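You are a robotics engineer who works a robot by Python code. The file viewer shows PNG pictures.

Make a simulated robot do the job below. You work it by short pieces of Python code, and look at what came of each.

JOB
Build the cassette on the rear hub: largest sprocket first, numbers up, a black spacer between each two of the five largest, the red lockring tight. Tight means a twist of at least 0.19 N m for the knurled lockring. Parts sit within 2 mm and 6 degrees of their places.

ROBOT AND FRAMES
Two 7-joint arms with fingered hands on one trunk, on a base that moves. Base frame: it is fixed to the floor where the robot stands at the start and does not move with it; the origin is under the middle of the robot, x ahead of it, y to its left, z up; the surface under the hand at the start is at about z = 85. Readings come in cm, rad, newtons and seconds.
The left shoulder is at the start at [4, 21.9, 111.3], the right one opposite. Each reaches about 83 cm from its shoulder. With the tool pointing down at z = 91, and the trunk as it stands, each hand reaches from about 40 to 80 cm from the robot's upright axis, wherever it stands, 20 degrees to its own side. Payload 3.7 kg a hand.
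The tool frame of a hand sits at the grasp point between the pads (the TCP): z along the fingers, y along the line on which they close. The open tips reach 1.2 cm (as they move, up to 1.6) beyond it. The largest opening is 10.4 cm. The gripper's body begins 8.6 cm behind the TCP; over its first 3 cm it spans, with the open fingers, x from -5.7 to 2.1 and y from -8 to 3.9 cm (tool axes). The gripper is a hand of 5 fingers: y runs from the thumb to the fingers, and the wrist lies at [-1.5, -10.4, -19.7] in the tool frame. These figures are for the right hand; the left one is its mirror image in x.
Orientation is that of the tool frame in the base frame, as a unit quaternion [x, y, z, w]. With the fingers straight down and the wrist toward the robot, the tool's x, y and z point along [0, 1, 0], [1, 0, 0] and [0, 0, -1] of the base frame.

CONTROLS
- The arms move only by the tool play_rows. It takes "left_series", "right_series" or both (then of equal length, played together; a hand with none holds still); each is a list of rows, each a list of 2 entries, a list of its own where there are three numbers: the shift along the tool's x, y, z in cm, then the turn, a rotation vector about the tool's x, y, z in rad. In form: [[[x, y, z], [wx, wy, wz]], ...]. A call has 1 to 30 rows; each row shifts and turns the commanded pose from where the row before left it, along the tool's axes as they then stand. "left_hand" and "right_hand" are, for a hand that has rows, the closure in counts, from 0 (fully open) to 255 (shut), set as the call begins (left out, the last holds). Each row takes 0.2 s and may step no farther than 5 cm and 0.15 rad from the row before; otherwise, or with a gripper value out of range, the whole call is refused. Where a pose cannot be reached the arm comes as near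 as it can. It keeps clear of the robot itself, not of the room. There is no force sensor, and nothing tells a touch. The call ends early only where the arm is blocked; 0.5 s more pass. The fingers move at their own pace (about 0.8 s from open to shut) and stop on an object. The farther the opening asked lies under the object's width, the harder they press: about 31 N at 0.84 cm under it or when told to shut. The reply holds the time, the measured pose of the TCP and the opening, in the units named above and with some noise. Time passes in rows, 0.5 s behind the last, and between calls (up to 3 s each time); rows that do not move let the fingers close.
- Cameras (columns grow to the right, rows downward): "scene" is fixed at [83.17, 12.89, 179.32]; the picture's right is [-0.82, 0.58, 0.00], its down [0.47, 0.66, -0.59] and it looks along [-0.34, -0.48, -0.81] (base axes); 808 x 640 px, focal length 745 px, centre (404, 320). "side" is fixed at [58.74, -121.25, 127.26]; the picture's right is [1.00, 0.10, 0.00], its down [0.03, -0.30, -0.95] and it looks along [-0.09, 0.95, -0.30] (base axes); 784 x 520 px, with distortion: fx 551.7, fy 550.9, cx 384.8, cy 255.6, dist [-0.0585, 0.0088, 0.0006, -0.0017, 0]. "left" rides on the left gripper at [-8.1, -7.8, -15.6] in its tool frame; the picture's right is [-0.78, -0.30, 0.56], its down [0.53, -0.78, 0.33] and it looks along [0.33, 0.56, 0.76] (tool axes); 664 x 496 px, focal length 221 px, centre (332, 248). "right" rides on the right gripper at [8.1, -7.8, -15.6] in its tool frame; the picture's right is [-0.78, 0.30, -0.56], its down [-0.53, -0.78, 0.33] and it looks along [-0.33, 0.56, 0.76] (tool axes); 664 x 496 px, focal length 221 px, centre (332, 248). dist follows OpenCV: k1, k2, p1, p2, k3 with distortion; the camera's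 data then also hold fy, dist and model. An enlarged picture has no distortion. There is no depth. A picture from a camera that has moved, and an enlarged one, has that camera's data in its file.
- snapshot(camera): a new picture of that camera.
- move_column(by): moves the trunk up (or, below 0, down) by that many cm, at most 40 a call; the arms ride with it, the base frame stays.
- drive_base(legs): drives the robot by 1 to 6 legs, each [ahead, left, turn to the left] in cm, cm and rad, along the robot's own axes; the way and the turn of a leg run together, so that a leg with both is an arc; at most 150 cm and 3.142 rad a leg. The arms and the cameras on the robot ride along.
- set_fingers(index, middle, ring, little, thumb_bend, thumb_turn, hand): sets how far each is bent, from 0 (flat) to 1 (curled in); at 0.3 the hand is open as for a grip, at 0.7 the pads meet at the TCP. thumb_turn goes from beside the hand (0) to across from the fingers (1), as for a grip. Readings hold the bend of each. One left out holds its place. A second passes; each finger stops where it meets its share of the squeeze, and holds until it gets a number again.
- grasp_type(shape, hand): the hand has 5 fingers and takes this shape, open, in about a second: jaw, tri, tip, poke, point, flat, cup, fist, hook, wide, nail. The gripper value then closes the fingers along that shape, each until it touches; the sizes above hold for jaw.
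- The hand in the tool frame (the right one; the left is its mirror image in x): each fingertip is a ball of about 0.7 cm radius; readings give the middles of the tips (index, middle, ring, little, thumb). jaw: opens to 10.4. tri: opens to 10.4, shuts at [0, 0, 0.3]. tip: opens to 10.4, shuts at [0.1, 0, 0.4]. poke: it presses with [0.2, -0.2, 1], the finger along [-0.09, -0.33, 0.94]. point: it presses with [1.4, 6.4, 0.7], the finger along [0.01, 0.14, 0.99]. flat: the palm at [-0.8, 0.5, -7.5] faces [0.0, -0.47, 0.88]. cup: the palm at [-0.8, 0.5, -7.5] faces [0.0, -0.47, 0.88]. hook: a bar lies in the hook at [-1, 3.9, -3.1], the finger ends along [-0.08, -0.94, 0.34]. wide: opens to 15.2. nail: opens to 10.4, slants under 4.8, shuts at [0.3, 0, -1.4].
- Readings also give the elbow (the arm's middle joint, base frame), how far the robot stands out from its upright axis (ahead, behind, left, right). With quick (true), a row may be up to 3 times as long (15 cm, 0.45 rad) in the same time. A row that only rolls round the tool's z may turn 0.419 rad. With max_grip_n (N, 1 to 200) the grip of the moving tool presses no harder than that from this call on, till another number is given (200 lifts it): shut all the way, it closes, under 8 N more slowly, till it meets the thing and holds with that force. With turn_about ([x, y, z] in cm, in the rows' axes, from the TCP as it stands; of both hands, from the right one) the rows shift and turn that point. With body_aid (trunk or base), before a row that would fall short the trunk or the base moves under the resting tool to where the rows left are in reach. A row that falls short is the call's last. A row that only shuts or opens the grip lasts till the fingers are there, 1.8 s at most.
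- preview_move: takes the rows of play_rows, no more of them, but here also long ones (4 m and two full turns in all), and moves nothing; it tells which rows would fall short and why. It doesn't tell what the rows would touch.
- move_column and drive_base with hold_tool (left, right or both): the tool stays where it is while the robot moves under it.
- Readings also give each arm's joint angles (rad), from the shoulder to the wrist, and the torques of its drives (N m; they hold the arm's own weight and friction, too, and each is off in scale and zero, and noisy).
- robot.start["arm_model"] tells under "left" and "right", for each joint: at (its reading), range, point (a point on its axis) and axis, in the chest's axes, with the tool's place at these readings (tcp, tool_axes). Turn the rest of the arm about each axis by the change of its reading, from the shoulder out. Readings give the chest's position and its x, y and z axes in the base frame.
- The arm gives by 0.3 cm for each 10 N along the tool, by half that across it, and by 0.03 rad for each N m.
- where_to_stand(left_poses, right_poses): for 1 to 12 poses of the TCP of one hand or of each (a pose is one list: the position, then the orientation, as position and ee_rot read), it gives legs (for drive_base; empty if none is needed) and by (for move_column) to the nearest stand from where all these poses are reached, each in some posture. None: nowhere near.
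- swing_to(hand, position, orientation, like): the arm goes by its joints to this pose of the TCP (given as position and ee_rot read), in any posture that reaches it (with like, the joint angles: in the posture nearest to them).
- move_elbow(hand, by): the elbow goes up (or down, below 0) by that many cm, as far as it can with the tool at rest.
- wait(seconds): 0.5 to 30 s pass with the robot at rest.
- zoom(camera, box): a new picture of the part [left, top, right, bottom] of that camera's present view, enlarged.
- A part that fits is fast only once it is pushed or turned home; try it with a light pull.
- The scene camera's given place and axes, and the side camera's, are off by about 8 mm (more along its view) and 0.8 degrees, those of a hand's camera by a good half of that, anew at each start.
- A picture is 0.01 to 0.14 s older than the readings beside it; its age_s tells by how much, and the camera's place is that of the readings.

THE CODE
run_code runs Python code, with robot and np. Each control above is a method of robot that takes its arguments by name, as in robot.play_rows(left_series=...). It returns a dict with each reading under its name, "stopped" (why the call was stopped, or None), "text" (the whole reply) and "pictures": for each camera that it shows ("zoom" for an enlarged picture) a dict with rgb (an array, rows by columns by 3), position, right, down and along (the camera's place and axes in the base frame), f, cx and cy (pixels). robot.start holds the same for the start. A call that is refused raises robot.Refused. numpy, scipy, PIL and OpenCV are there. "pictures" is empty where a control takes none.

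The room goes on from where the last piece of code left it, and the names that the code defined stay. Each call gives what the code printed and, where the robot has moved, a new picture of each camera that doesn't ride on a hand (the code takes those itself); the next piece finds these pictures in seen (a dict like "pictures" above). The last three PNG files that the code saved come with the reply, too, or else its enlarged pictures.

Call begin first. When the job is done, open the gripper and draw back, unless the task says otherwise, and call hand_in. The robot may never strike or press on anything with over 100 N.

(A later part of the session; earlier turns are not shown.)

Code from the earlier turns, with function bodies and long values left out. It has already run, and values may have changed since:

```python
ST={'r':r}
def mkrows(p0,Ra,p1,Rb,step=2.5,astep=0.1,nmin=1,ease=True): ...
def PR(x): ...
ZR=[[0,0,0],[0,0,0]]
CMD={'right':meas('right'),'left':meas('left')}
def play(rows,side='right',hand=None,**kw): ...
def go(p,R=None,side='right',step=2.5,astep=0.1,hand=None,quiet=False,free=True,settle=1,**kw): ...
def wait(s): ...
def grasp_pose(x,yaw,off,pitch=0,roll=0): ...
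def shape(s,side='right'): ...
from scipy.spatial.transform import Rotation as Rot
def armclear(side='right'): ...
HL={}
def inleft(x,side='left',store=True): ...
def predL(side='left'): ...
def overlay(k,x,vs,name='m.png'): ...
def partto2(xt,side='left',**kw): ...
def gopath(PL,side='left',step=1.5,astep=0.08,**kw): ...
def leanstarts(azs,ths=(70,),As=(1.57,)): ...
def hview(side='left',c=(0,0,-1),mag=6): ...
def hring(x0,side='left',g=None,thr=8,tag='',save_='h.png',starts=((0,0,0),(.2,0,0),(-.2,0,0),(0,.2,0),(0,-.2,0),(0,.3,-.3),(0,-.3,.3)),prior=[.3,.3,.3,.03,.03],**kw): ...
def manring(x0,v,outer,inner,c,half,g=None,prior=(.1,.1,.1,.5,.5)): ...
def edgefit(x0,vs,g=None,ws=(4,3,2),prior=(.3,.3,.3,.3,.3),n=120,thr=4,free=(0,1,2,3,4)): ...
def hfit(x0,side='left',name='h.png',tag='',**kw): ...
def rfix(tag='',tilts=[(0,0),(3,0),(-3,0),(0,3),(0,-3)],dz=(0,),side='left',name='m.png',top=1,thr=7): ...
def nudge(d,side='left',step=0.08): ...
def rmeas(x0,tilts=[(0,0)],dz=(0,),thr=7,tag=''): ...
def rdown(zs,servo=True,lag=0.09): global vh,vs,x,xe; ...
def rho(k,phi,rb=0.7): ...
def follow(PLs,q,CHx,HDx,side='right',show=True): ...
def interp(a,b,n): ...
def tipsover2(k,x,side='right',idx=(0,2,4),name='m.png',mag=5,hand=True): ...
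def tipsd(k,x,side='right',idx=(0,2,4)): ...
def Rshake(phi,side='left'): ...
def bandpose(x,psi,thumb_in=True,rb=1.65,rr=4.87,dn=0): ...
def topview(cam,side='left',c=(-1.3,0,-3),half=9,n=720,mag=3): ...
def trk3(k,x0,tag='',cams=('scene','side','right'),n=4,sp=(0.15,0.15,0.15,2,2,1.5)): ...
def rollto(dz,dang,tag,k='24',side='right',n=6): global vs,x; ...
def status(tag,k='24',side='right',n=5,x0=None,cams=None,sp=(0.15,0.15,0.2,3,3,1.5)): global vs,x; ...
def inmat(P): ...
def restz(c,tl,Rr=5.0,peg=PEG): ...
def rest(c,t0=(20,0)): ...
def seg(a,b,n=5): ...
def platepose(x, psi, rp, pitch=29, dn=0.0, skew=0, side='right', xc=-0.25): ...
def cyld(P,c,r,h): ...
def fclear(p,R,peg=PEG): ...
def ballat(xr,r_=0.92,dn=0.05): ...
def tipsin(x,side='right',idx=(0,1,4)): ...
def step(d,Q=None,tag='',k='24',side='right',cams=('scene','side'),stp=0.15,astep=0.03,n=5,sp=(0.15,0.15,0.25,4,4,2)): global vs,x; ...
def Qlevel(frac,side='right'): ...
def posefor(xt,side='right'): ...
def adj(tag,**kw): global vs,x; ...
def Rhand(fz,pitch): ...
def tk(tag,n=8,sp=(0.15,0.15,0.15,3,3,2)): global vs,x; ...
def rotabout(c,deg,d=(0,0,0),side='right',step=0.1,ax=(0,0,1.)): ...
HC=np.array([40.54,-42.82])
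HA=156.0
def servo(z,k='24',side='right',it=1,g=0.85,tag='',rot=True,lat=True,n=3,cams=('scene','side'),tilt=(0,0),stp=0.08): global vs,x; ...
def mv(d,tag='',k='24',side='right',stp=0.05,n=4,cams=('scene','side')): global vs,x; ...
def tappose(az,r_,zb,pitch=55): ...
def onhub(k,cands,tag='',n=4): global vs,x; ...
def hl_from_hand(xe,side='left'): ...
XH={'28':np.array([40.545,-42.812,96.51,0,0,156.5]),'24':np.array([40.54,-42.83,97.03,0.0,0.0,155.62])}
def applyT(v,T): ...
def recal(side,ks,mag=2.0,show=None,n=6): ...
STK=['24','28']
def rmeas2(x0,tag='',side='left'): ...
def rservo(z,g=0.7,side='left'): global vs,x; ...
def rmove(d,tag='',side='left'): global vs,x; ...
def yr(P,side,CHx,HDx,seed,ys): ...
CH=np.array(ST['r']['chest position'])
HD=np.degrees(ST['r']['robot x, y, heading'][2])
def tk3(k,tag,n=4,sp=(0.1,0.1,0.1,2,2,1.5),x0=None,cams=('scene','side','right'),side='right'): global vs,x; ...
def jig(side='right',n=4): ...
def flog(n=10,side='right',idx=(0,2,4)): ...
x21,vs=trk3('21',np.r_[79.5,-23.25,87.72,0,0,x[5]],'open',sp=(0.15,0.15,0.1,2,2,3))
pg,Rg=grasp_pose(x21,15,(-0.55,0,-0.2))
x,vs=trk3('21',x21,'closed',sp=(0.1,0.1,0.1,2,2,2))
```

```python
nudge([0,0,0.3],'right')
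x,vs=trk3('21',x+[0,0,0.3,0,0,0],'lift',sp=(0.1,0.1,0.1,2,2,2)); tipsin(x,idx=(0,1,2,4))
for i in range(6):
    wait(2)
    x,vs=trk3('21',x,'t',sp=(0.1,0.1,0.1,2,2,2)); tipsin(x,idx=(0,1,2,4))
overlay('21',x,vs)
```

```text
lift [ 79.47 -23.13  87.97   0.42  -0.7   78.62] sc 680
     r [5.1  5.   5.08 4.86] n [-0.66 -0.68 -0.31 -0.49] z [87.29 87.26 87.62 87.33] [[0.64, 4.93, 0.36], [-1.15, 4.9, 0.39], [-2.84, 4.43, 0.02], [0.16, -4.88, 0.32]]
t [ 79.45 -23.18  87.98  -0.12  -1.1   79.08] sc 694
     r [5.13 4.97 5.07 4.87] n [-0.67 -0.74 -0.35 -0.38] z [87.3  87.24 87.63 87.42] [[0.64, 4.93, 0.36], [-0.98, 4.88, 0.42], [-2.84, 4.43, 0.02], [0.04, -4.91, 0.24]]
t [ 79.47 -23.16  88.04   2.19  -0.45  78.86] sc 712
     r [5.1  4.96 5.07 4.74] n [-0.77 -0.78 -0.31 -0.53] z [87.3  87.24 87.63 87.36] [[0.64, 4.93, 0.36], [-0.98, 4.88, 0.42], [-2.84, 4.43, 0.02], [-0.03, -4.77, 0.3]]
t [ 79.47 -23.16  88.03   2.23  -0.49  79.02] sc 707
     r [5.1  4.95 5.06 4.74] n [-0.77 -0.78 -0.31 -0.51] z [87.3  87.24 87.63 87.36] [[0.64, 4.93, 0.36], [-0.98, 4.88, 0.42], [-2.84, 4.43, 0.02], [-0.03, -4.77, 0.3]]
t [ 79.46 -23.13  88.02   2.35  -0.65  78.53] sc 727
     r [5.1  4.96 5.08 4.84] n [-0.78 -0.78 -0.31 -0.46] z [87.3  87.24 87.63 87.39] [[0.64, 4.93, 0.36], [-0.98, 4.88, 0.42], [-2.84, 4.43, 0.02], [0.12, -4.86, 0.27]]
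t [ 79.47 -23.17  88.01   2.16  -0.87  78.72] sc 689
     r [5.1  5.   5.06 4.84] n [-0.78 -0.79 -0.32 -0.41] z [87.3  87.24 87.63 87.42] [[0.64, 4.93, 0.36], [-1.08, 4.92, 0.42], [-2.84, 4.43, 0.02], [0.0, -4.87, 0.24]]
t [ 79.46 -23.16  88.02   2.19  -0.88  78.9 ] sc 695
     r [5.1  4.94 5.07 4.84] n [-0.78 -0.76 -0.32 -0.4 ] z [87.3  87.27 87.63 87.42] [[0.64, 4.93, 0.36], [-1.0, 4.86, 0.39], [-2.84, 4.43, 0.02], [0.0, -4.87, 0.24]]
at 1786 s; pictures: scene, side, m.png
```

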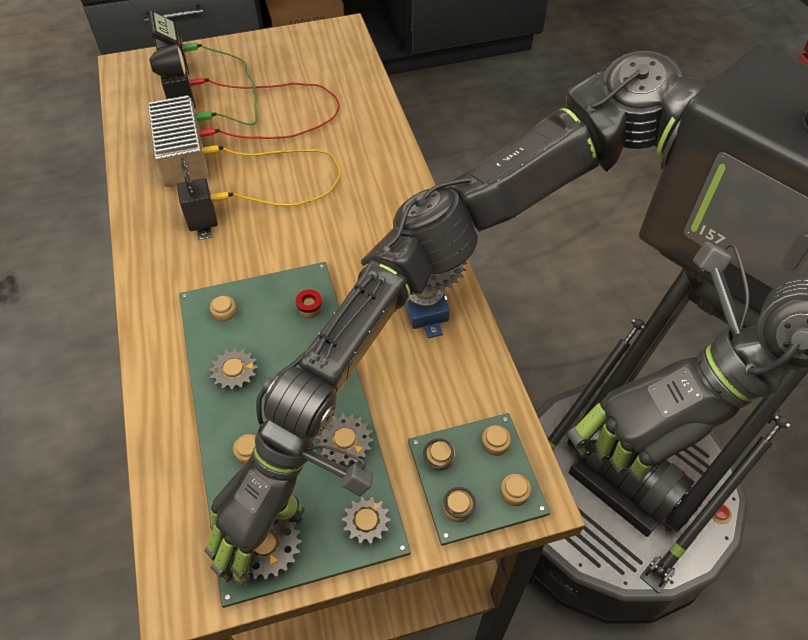

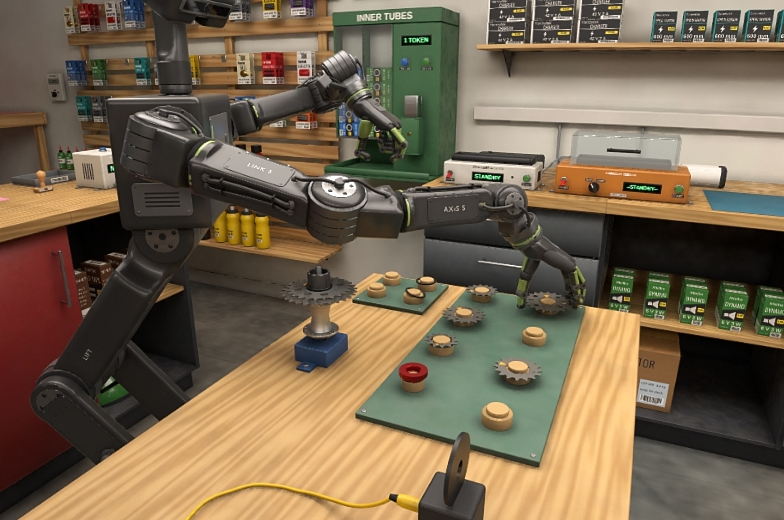

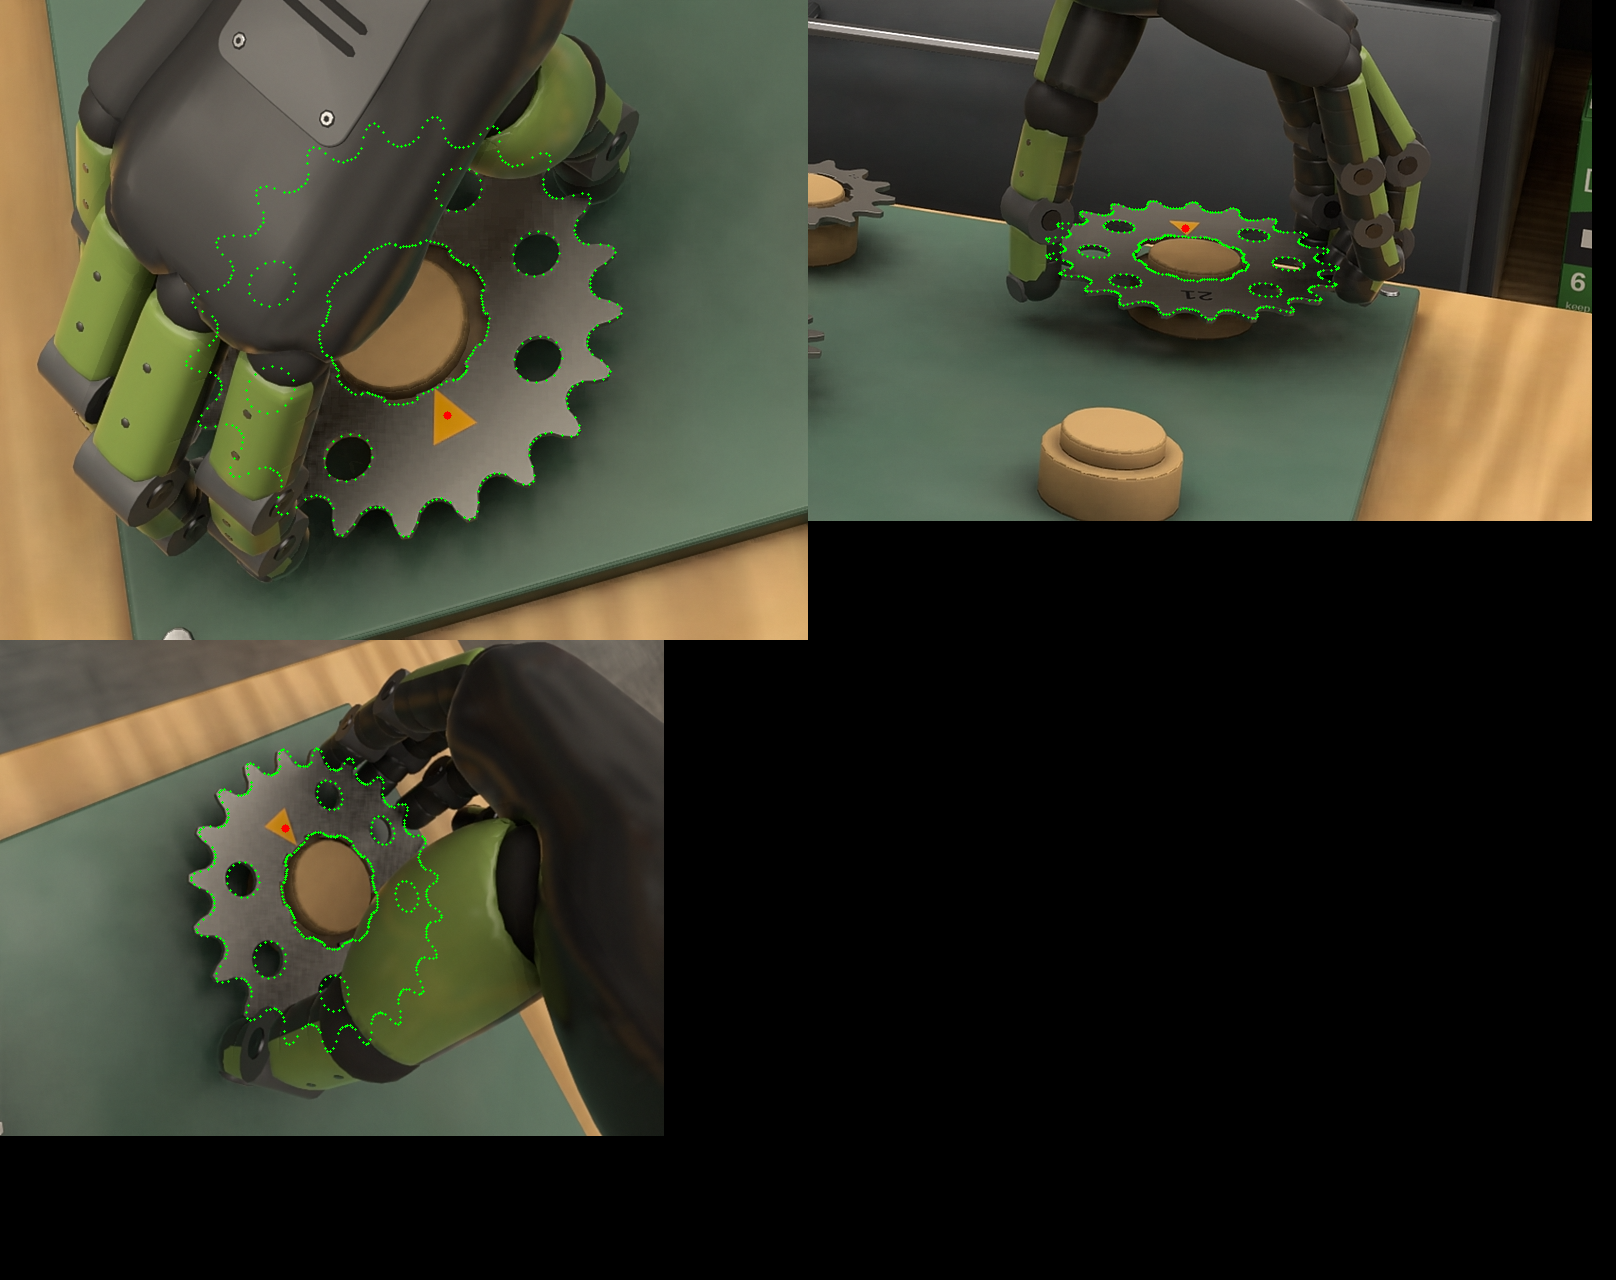

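```python
for i in range(6):
    wait(5)
    x,vs=trk3('21',x,'t',sp=(0.1,0.1,0.1,2,2,2)); tipsin(x,idx=(0,1,2,4))
overlay('21',x,vs)
```

```text
t [ 79.46 -23.16  88.01   2.18  -0.88  78.91] sc 694
     r [5.1  4.94 5.07 4.84] n [-0.78 -0.76 -0.32 -0.4 ] z [87.3  87.27 87.63 87.42] [[0.64, 4.93, 0.36], [-1.0, 4.86, 0.39], [-2.84, 4.43, 0.02], [0.0, -4.87, 0.24]]
t [ 79.46 -23.16  88.02   2.17  -0.9   78.91] sc 697
     r [5.1  4.94 5.07 4.84] n [-0.78 -0.76 -0.33 -0.4 ] z [87.3  87.27 87.63 87.42] [[0.64, 4.93, 0.36], [-1.0, 4.86, 0.39], [-2.84, 4.43, 0.02], [0.0, -4.87, 0.24]]
t [ 79.46 -23.15  88.05   2.07  -0.49  78.81] sc 710
     r [5.11 4.94 5.07 4.77] n [-0.78 -0.76 -0.33 -0.56] z [87.3  87.27 87.63 87.34] [[0.64, 4.93, 0.36], [-1.0, 4.86, 0.39], [-2.84, 4.43, 0.02], [0.01, -4.8, 0.32]]
t [ 79.46 -23.15  88.05   2.05  -0.47  78.79] sc 720
     r [5.11 4.94 5.07 4.77] n [-0.78 -0.76 -0.33 -0.56] z [87.3  87.27 87.63 87.34] [[0.64, 4.93, 0.36], [-1.0, 4.86, 0.39], [-2.84, 4.43, 0.02], [0.01, -4.8, 0.32]]
t [ 79.46 -23.15  88.05   2.06  -0.49  78.79] sc 717
     r [5.11 4.94 5.07 4.77] n [-0.78 -0.76 -0.33 -0.56] z [87.3  87.27 87.63 87.34] [[0.64, 4.93, 0.36], [-1.0, 4.86, 0.39], [-2.84, 4.43, 0.02], [0.01, -4.8, 0.32]]
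t [ 79.46 -23.15  88.03   1.97  -0.84  78.69] sc 715
     r [5.1  4.94 5.07 4.92] n [-0.79 -0.77 -0.34 -0.46] z [87.3  87.27 87.63 87.39] [[0.64, 4.93, 0.36], [-1.0, 4.86, 0.39], [-2.84, 4.43, 0.02], [0.13, -4.94, 0.27]]
at 1816 s; pictures: scene, side, m.png
```

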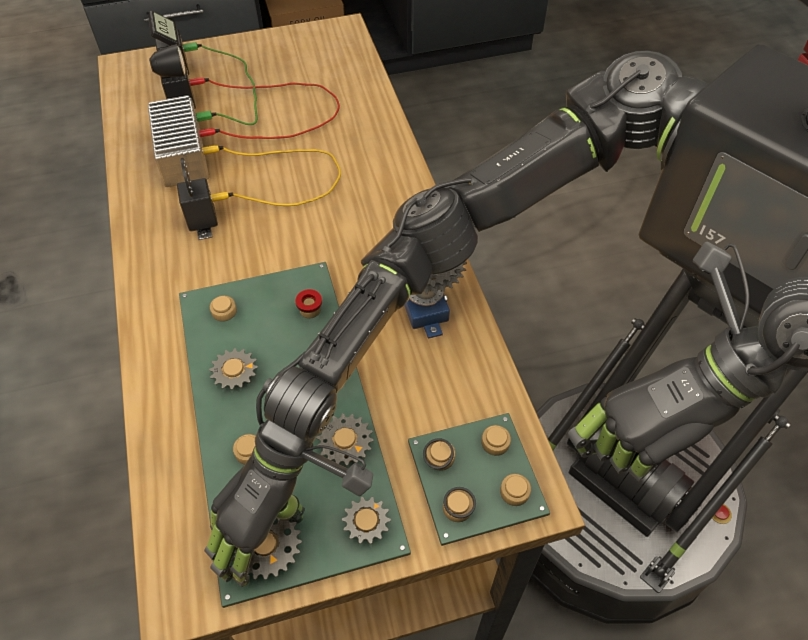

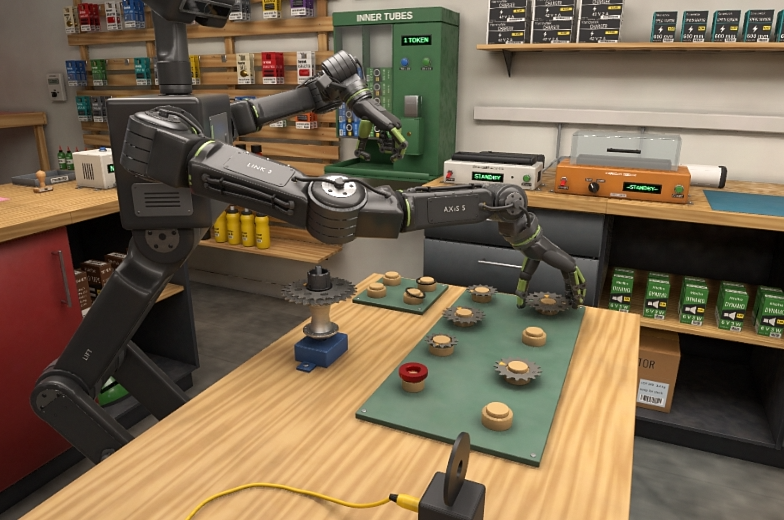

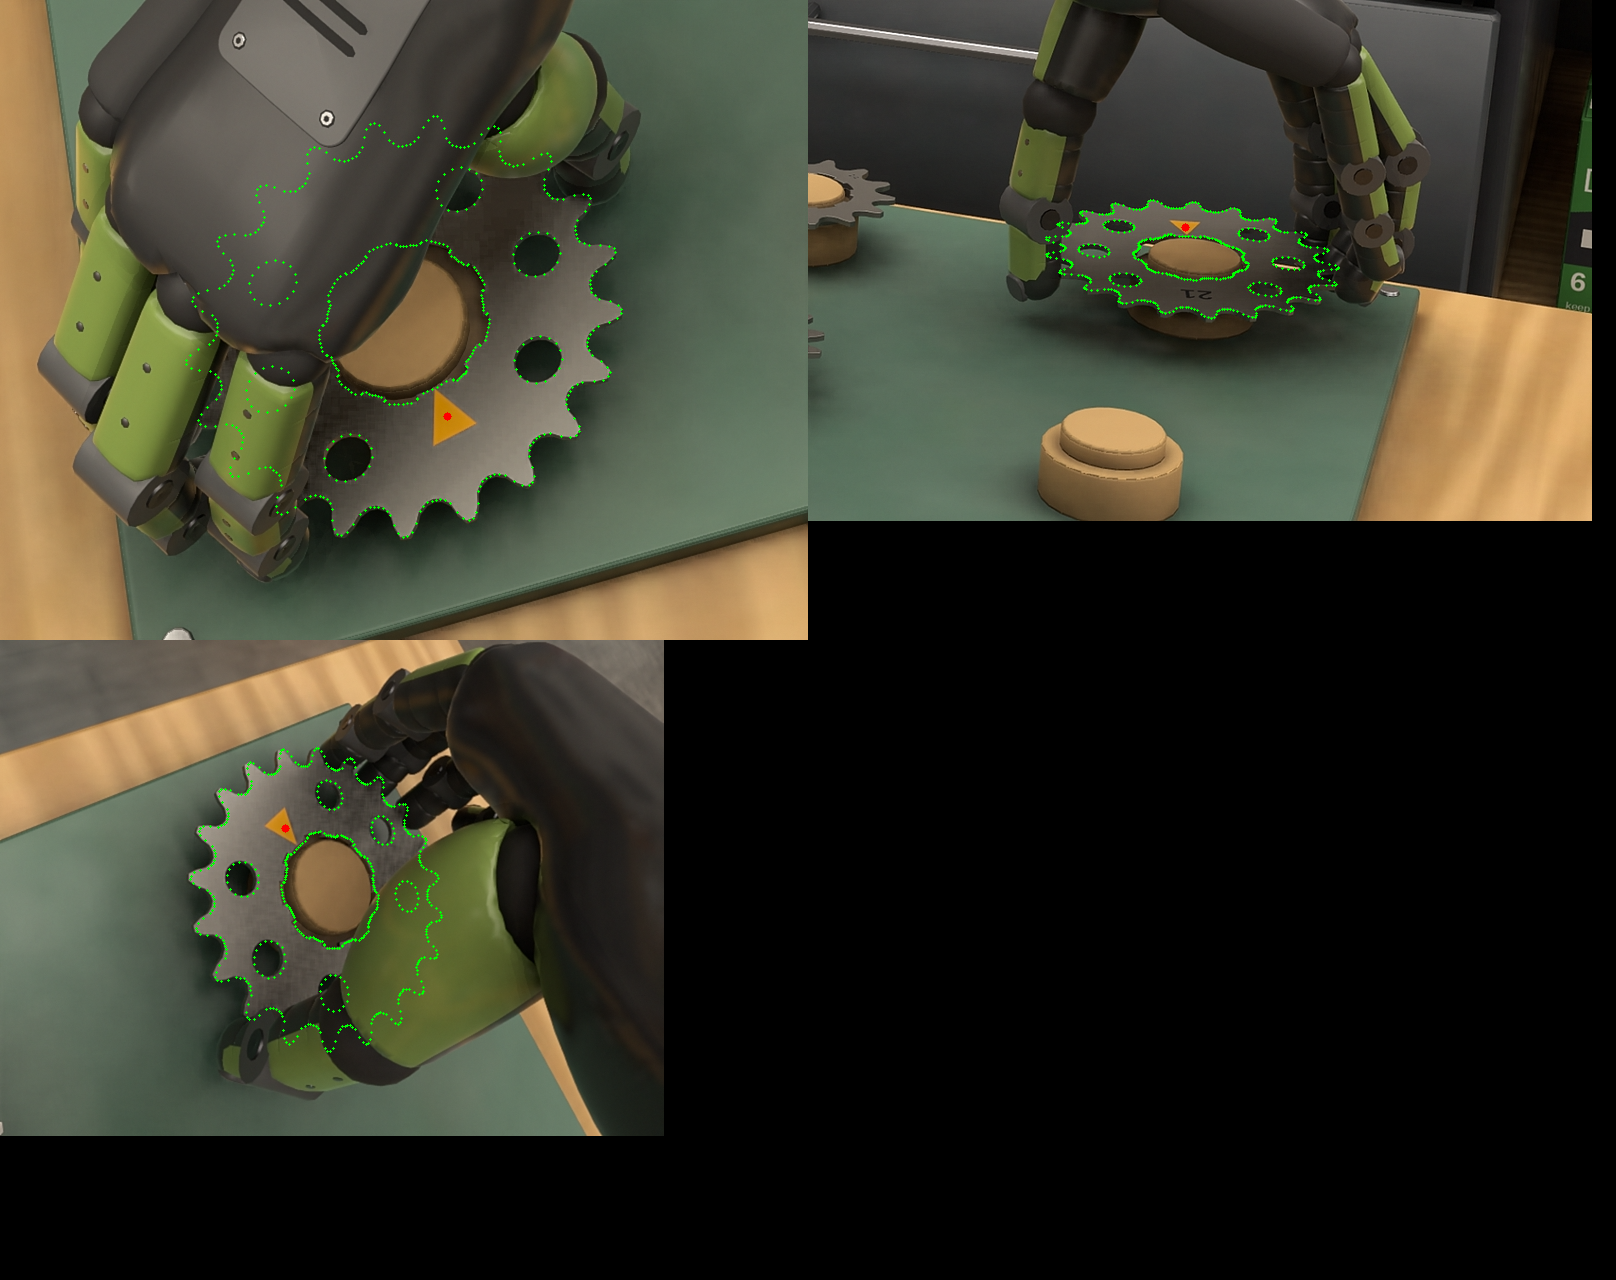

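```python
inleft(x,'right')
nudge([0,0,0.9],'right',step=0.15)
x,vs=trk3('21',predL('right'),'lift',sp=(0.1,0.1,0.1,2,2,2)); tipsin(x,idx=(0,1,2,4)); inleft(x,'right')
def ppose(xt,side='right'):
    c,M=HL[side]; t,Rd=PR(np.array(xt,float)); R=Rd@M.T; return t-R@c,R
z0=x[5]
WP=[[78,-24,92.5,0,0,z0],[67,-33,95,0,0,z0+25],[53,-40,102.5,0,0,z0+55],[*HC,102.5,0,0,HA]]
PL=[ppose(w) for w in WP]
def prevpath(PL,side='right'):
    p,R=CMD[side]; rows=[]
    for p1,R1 in PL:
        rows+=mkrows(p,R,np.array(p1),R1,6,0.3,ease=False); p,R=np.array(p1),R1
    return robot.preview_move(**{side+'_series':rows})['text']
print(prevpath(PL+[ppose([*HC,98,0,0,HA])]))
follow(PL+[ppose([*HC,98,0,0,HA])],np.array(ST['r']['right_joint angles']),CH,HD)
overlay('21',x,vs)
```

```text
in right [-0.55 -0.09 -0.22] n [-0.025 -0.022 -0.999] zero dir 92.1 [[0.64, 4.93, 0.36], [-1.0, 4.86, 0.39], [0.13, -4.94, 0.27]]
lift [ 79.45 -23.12  88.93   1.98  -0.9   79.18] sc 703
     r [5.1  4.94 5.06 4.83] n [-0.61 -0.59 -0.17 -0.42] z [88.38 88.35 88.71 88.32] [[0.64, 4.93, 0.36], [-1.0, 4.86, 0.39], [-2.84, 4.43, 0.02], [-0.01, -4.86, 0.4]]
      in right [-0.52 -0.09 -0.22] n [-0.025 -0.023 -0.999] zero dir 92.1 [[0.64, 4.93, 0.36], [-1.0, 4.86, 0.39], [-0.01, -4.86, 0.4]]
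every row is in reach
right fingertips at the last pose, as now bent (base frame): [[39.2, -37.9, 97.1], [40.8, -37.8, 97.1], [42.6, -38.2, 97.6], [44.0, -38.2, 98.9], [40.1, -47.6, 97.4]]
[ 78.  -23.5  92.3] 0.81 [ 1.28  0.41 -1.07  0.87  0.92 -1.08  0.31] [ 43. -40. 110.]
[ 66.7 -32.6  94.8] 0.86 [ 1.11  0.91 -0.96  1.48  1.3  -1.15 -0.09] [ 35. -55. 109.]
[ 52.6 -39.7 102.3] 0.68 [ 1.03  1.35 -0.79  1.81  1.87 -1.32 -0.64] [ 25. -63. 115.]
[ 40.  -42.8 102.3] 0.44 [ 0.88  1.76 -0.8   2.07  2.27 -1.28 -1.15] [ 15. -66. 122.]
[ 40.  -42.8  97.8] 0.43 [ 0.82  1.75 -0.91  2.08  2.22 -1.15 -1.23] [ 15. -66. 121.]
at 1819 s; pictures: scene, side, m.png
```

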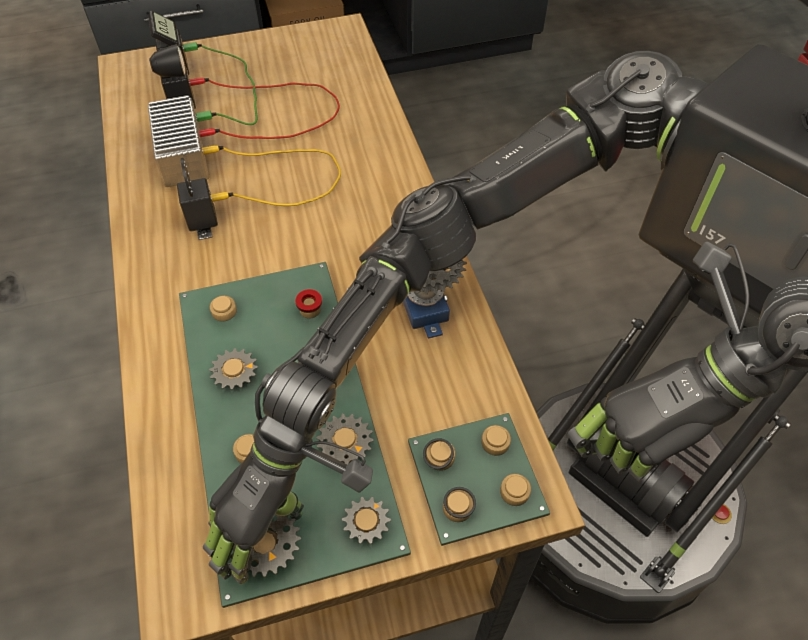

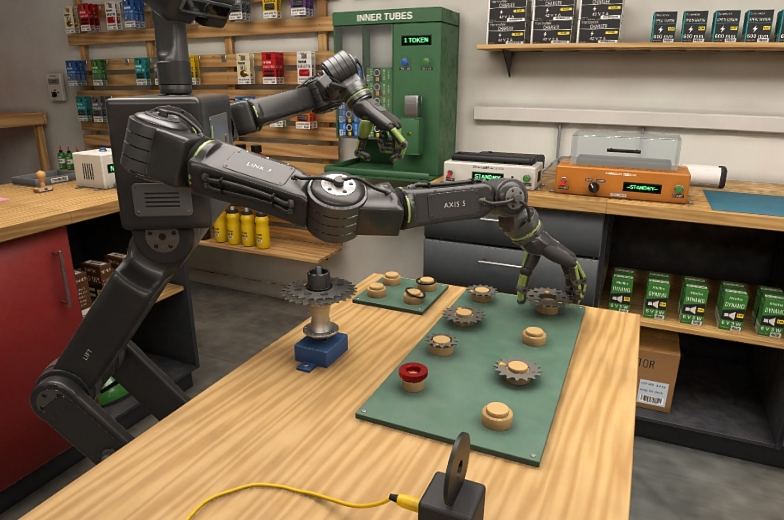

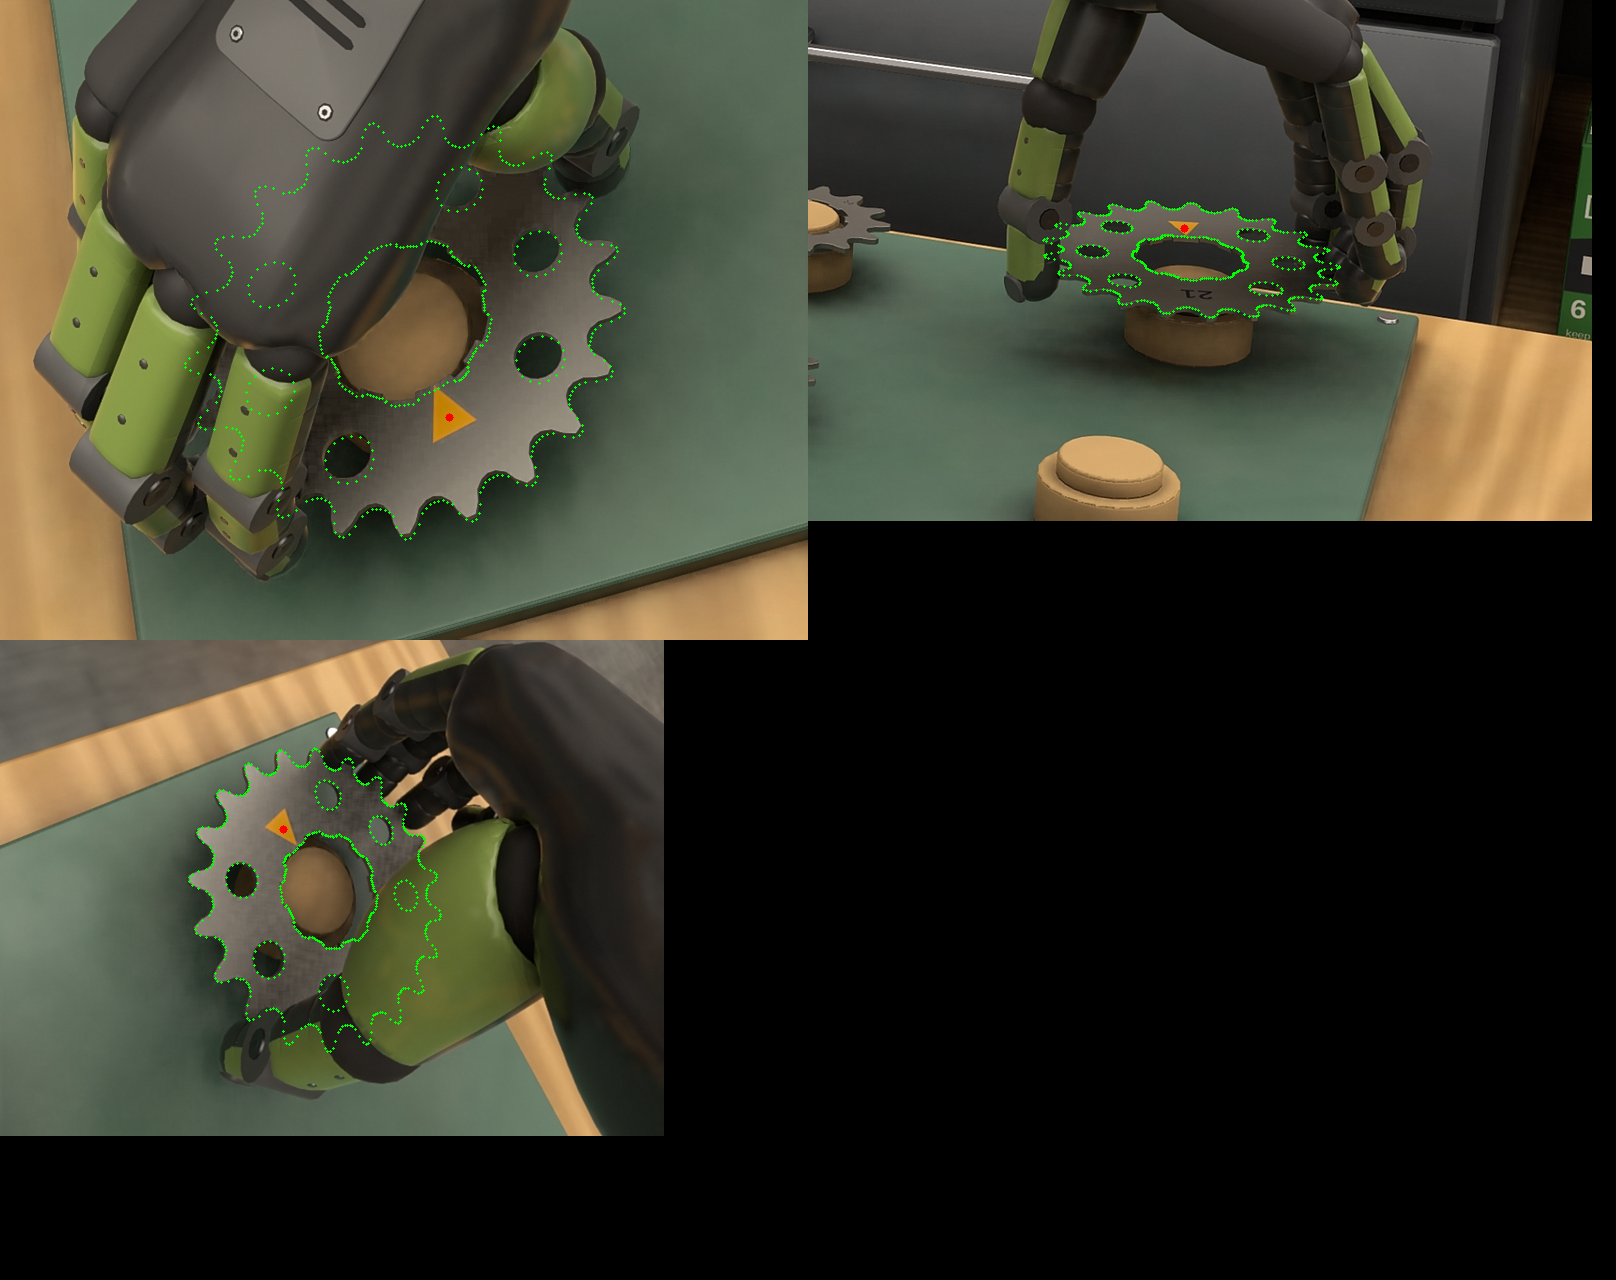

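```python
def carry(k,WP,side='right',stp=0.8,astep=0.04,cams=('scene','side','right'),tol=0.25):
    global x,vs
    for w in WP:
        c0,M0=HL[side]
        partto2(w,side=side,step=stp,astep=astep,quiet=True)
        x,vs=trk3(k,predL(side),'wp',sp=(0.15,0.15,0.15,2,2,2),cams=cams); inleft(x,side,store=False)
        p,R=CMD[side]; t,Rd=PR(x); c=R.T@(t-p); M=R.T@Rd
        dd=np.linalg.norm(c-c0); da=np.degrees(np.linalg.norm(Rot.from_matrix(M@M0.T).as_rotvec()))
        print('      shift %.2f turn %.1f'%(dd,da),armclear(side))
        if dd>2*tol or da>8: print('CHANGED'); return False
        HL[side]=(c,M)
    return True
WP=[[78.5,-23.6,91.3,0,0,z0],[67,-33,92,0,0,z0+25],[54,-39,93,0,0,z0+50],[53.5,-39.5,102.3,0,0,z0+55]]
carry('21',WP); overlay('21',x,vs)
```

```text
wp [ 78.54 -23.65  91.29  -0.04  -0.11  79.02] sc 661
      in right [-0.56 -0.08 -0.25] n [-0.023 -0.025 -0.999] zero dir 92.0 [[0.64, 4.93, 0.36], [-1.0, 4.86, 0.39], [-0.01, -4.86, 0.4]]
      shift 0.06 turn 0.2 ([10.4, 10.4], [42.32, -39.61, 110.29])
wp [ 66.9  -32.85  91.96  -0.2   -0.48 103.33] sc 719
      in right [-0.38 -0.06 -0.25] n [-0.015 -0.028 -1.   ] zero dir 91.6 [[0.64, 4.93, 0.36], [-1.0, 4.86, 0.39], [0.07, -4.79, 0.27]]
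      shift 0.18 turn 0.9 ([15.7, 11.9], [34.73, -55.34, 108.32])
wp [ 53.86 -38.99  93.04  -0.58  -1.04 129.22] sc 471
      in right [-0.29 -0.1  -0.31] n [ 0.006 -0.026 -1.   ] zero dir 90.4 [[0.64, 4.93, 0.36], [-1.0, 4.86, 0.39], [0.07, -4.79, 0.27]]
      shift 0.11 turn 1.2 ([26.4, 15.7], [25.24, -63.39, 112.57])
wp [ 53.74 -39.36 102.25   0.3    0.23 134.71] sc 537
      in right [-0.48  0.12 -0.3 ] n [-0.    -0.027 -1.   ] zero dir 90.8 [[0.64, 4.93, 0.36], [-1.0, 4.86, 0.39], [0.02, -4.77, 0.33]]
      shift 0.30 turn 0.7 ([26.0, 21.8], [26.47, -62.63, 113.81])
at 1833 s; pictures: scene, side, m.png
```

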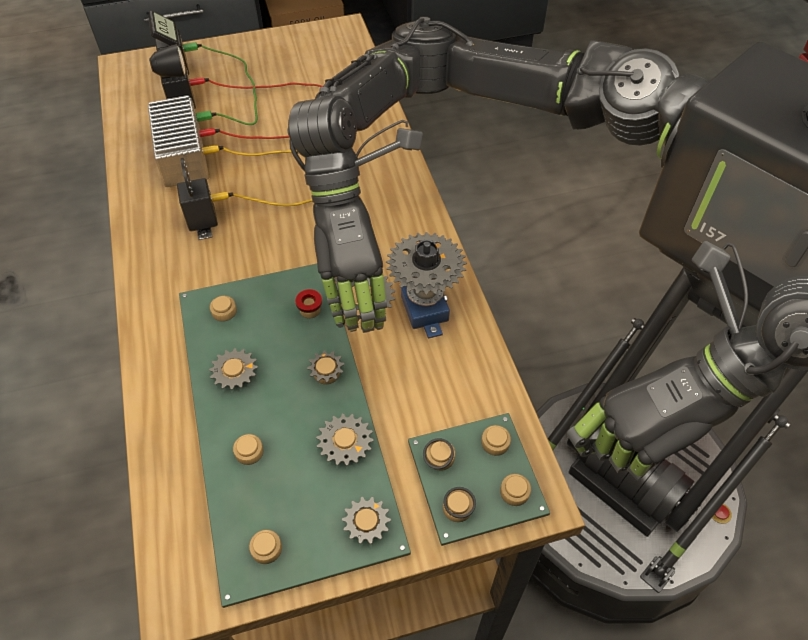

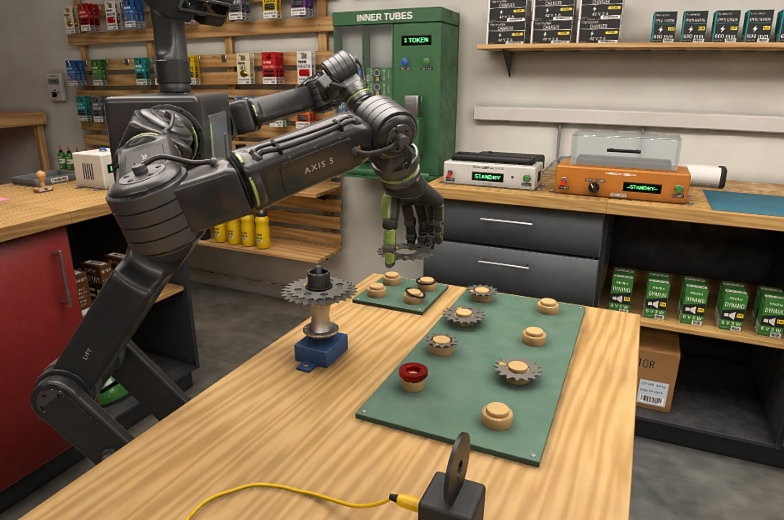

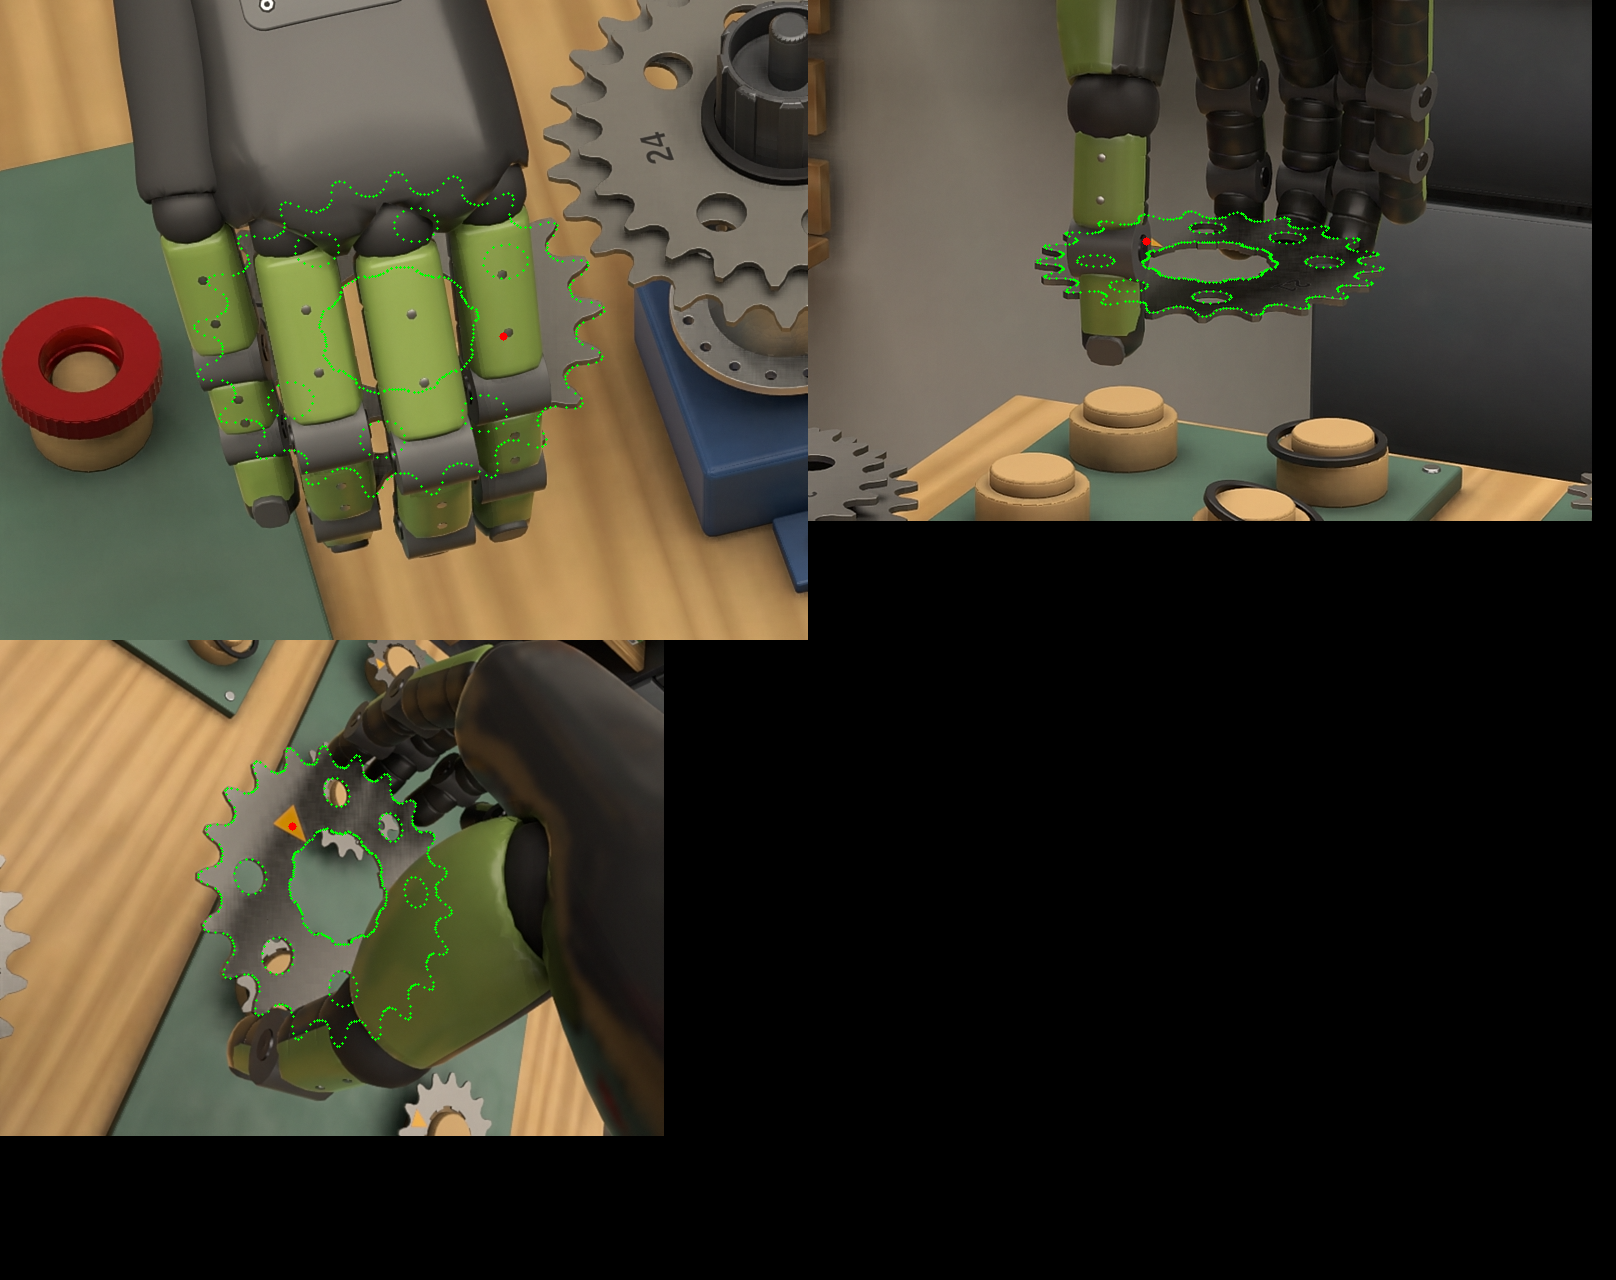

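```python
carry('21',[[*HC,102.5,0,0,HA],[*HC,101.0,0,0,HA]],stp=0.7); overlay('21',x,vs)
print(XH,STK if not hasattr(STK,'__len__') else [type(s) for s in STK])
```

```text
wp [ 40.41 -42.91 102.5    0.47  -0.14 155.82] sc 561
      in right [-0.38  0.07 -0.34] n [ 0.003 -0.035 -0.999] zero dir 90.8 [[0.64, 4.93, 0.36], [-1.0, 4.86, 0.39], [0.02, -4.77, 0.33]]
      shift 0.12 turn 0.5 ([32.9, 24.1], [15.58, -66.3, 120.43])
wp [ 40.55 -42.87 100.98  -0.09  -0.03 155.94] sc 519
      in right [-0.39  0.03 -0.35] n [ 0.003 -0.034 -0.999] zero dir 90.8 [[0.64, 4.93, 0.36], [-1.0, 4.86, 0.39], [0.04, -4.89, 0.26]]
      shift 0.04 turn 0.1 ([32.8, 22.7], [15.93, -66.16, 120.38])
{'28': array([ 40.545, -42.812,  96.51 ,   0.   ,   0.   , 156.5  ]), '24': array([ 40.54, -42.83,  97.03,   0.  ,   0.  , 155.62])} [<class 'str'>, <class 'str'>]
at 1839 s; pictures: scene, side, m.png
```

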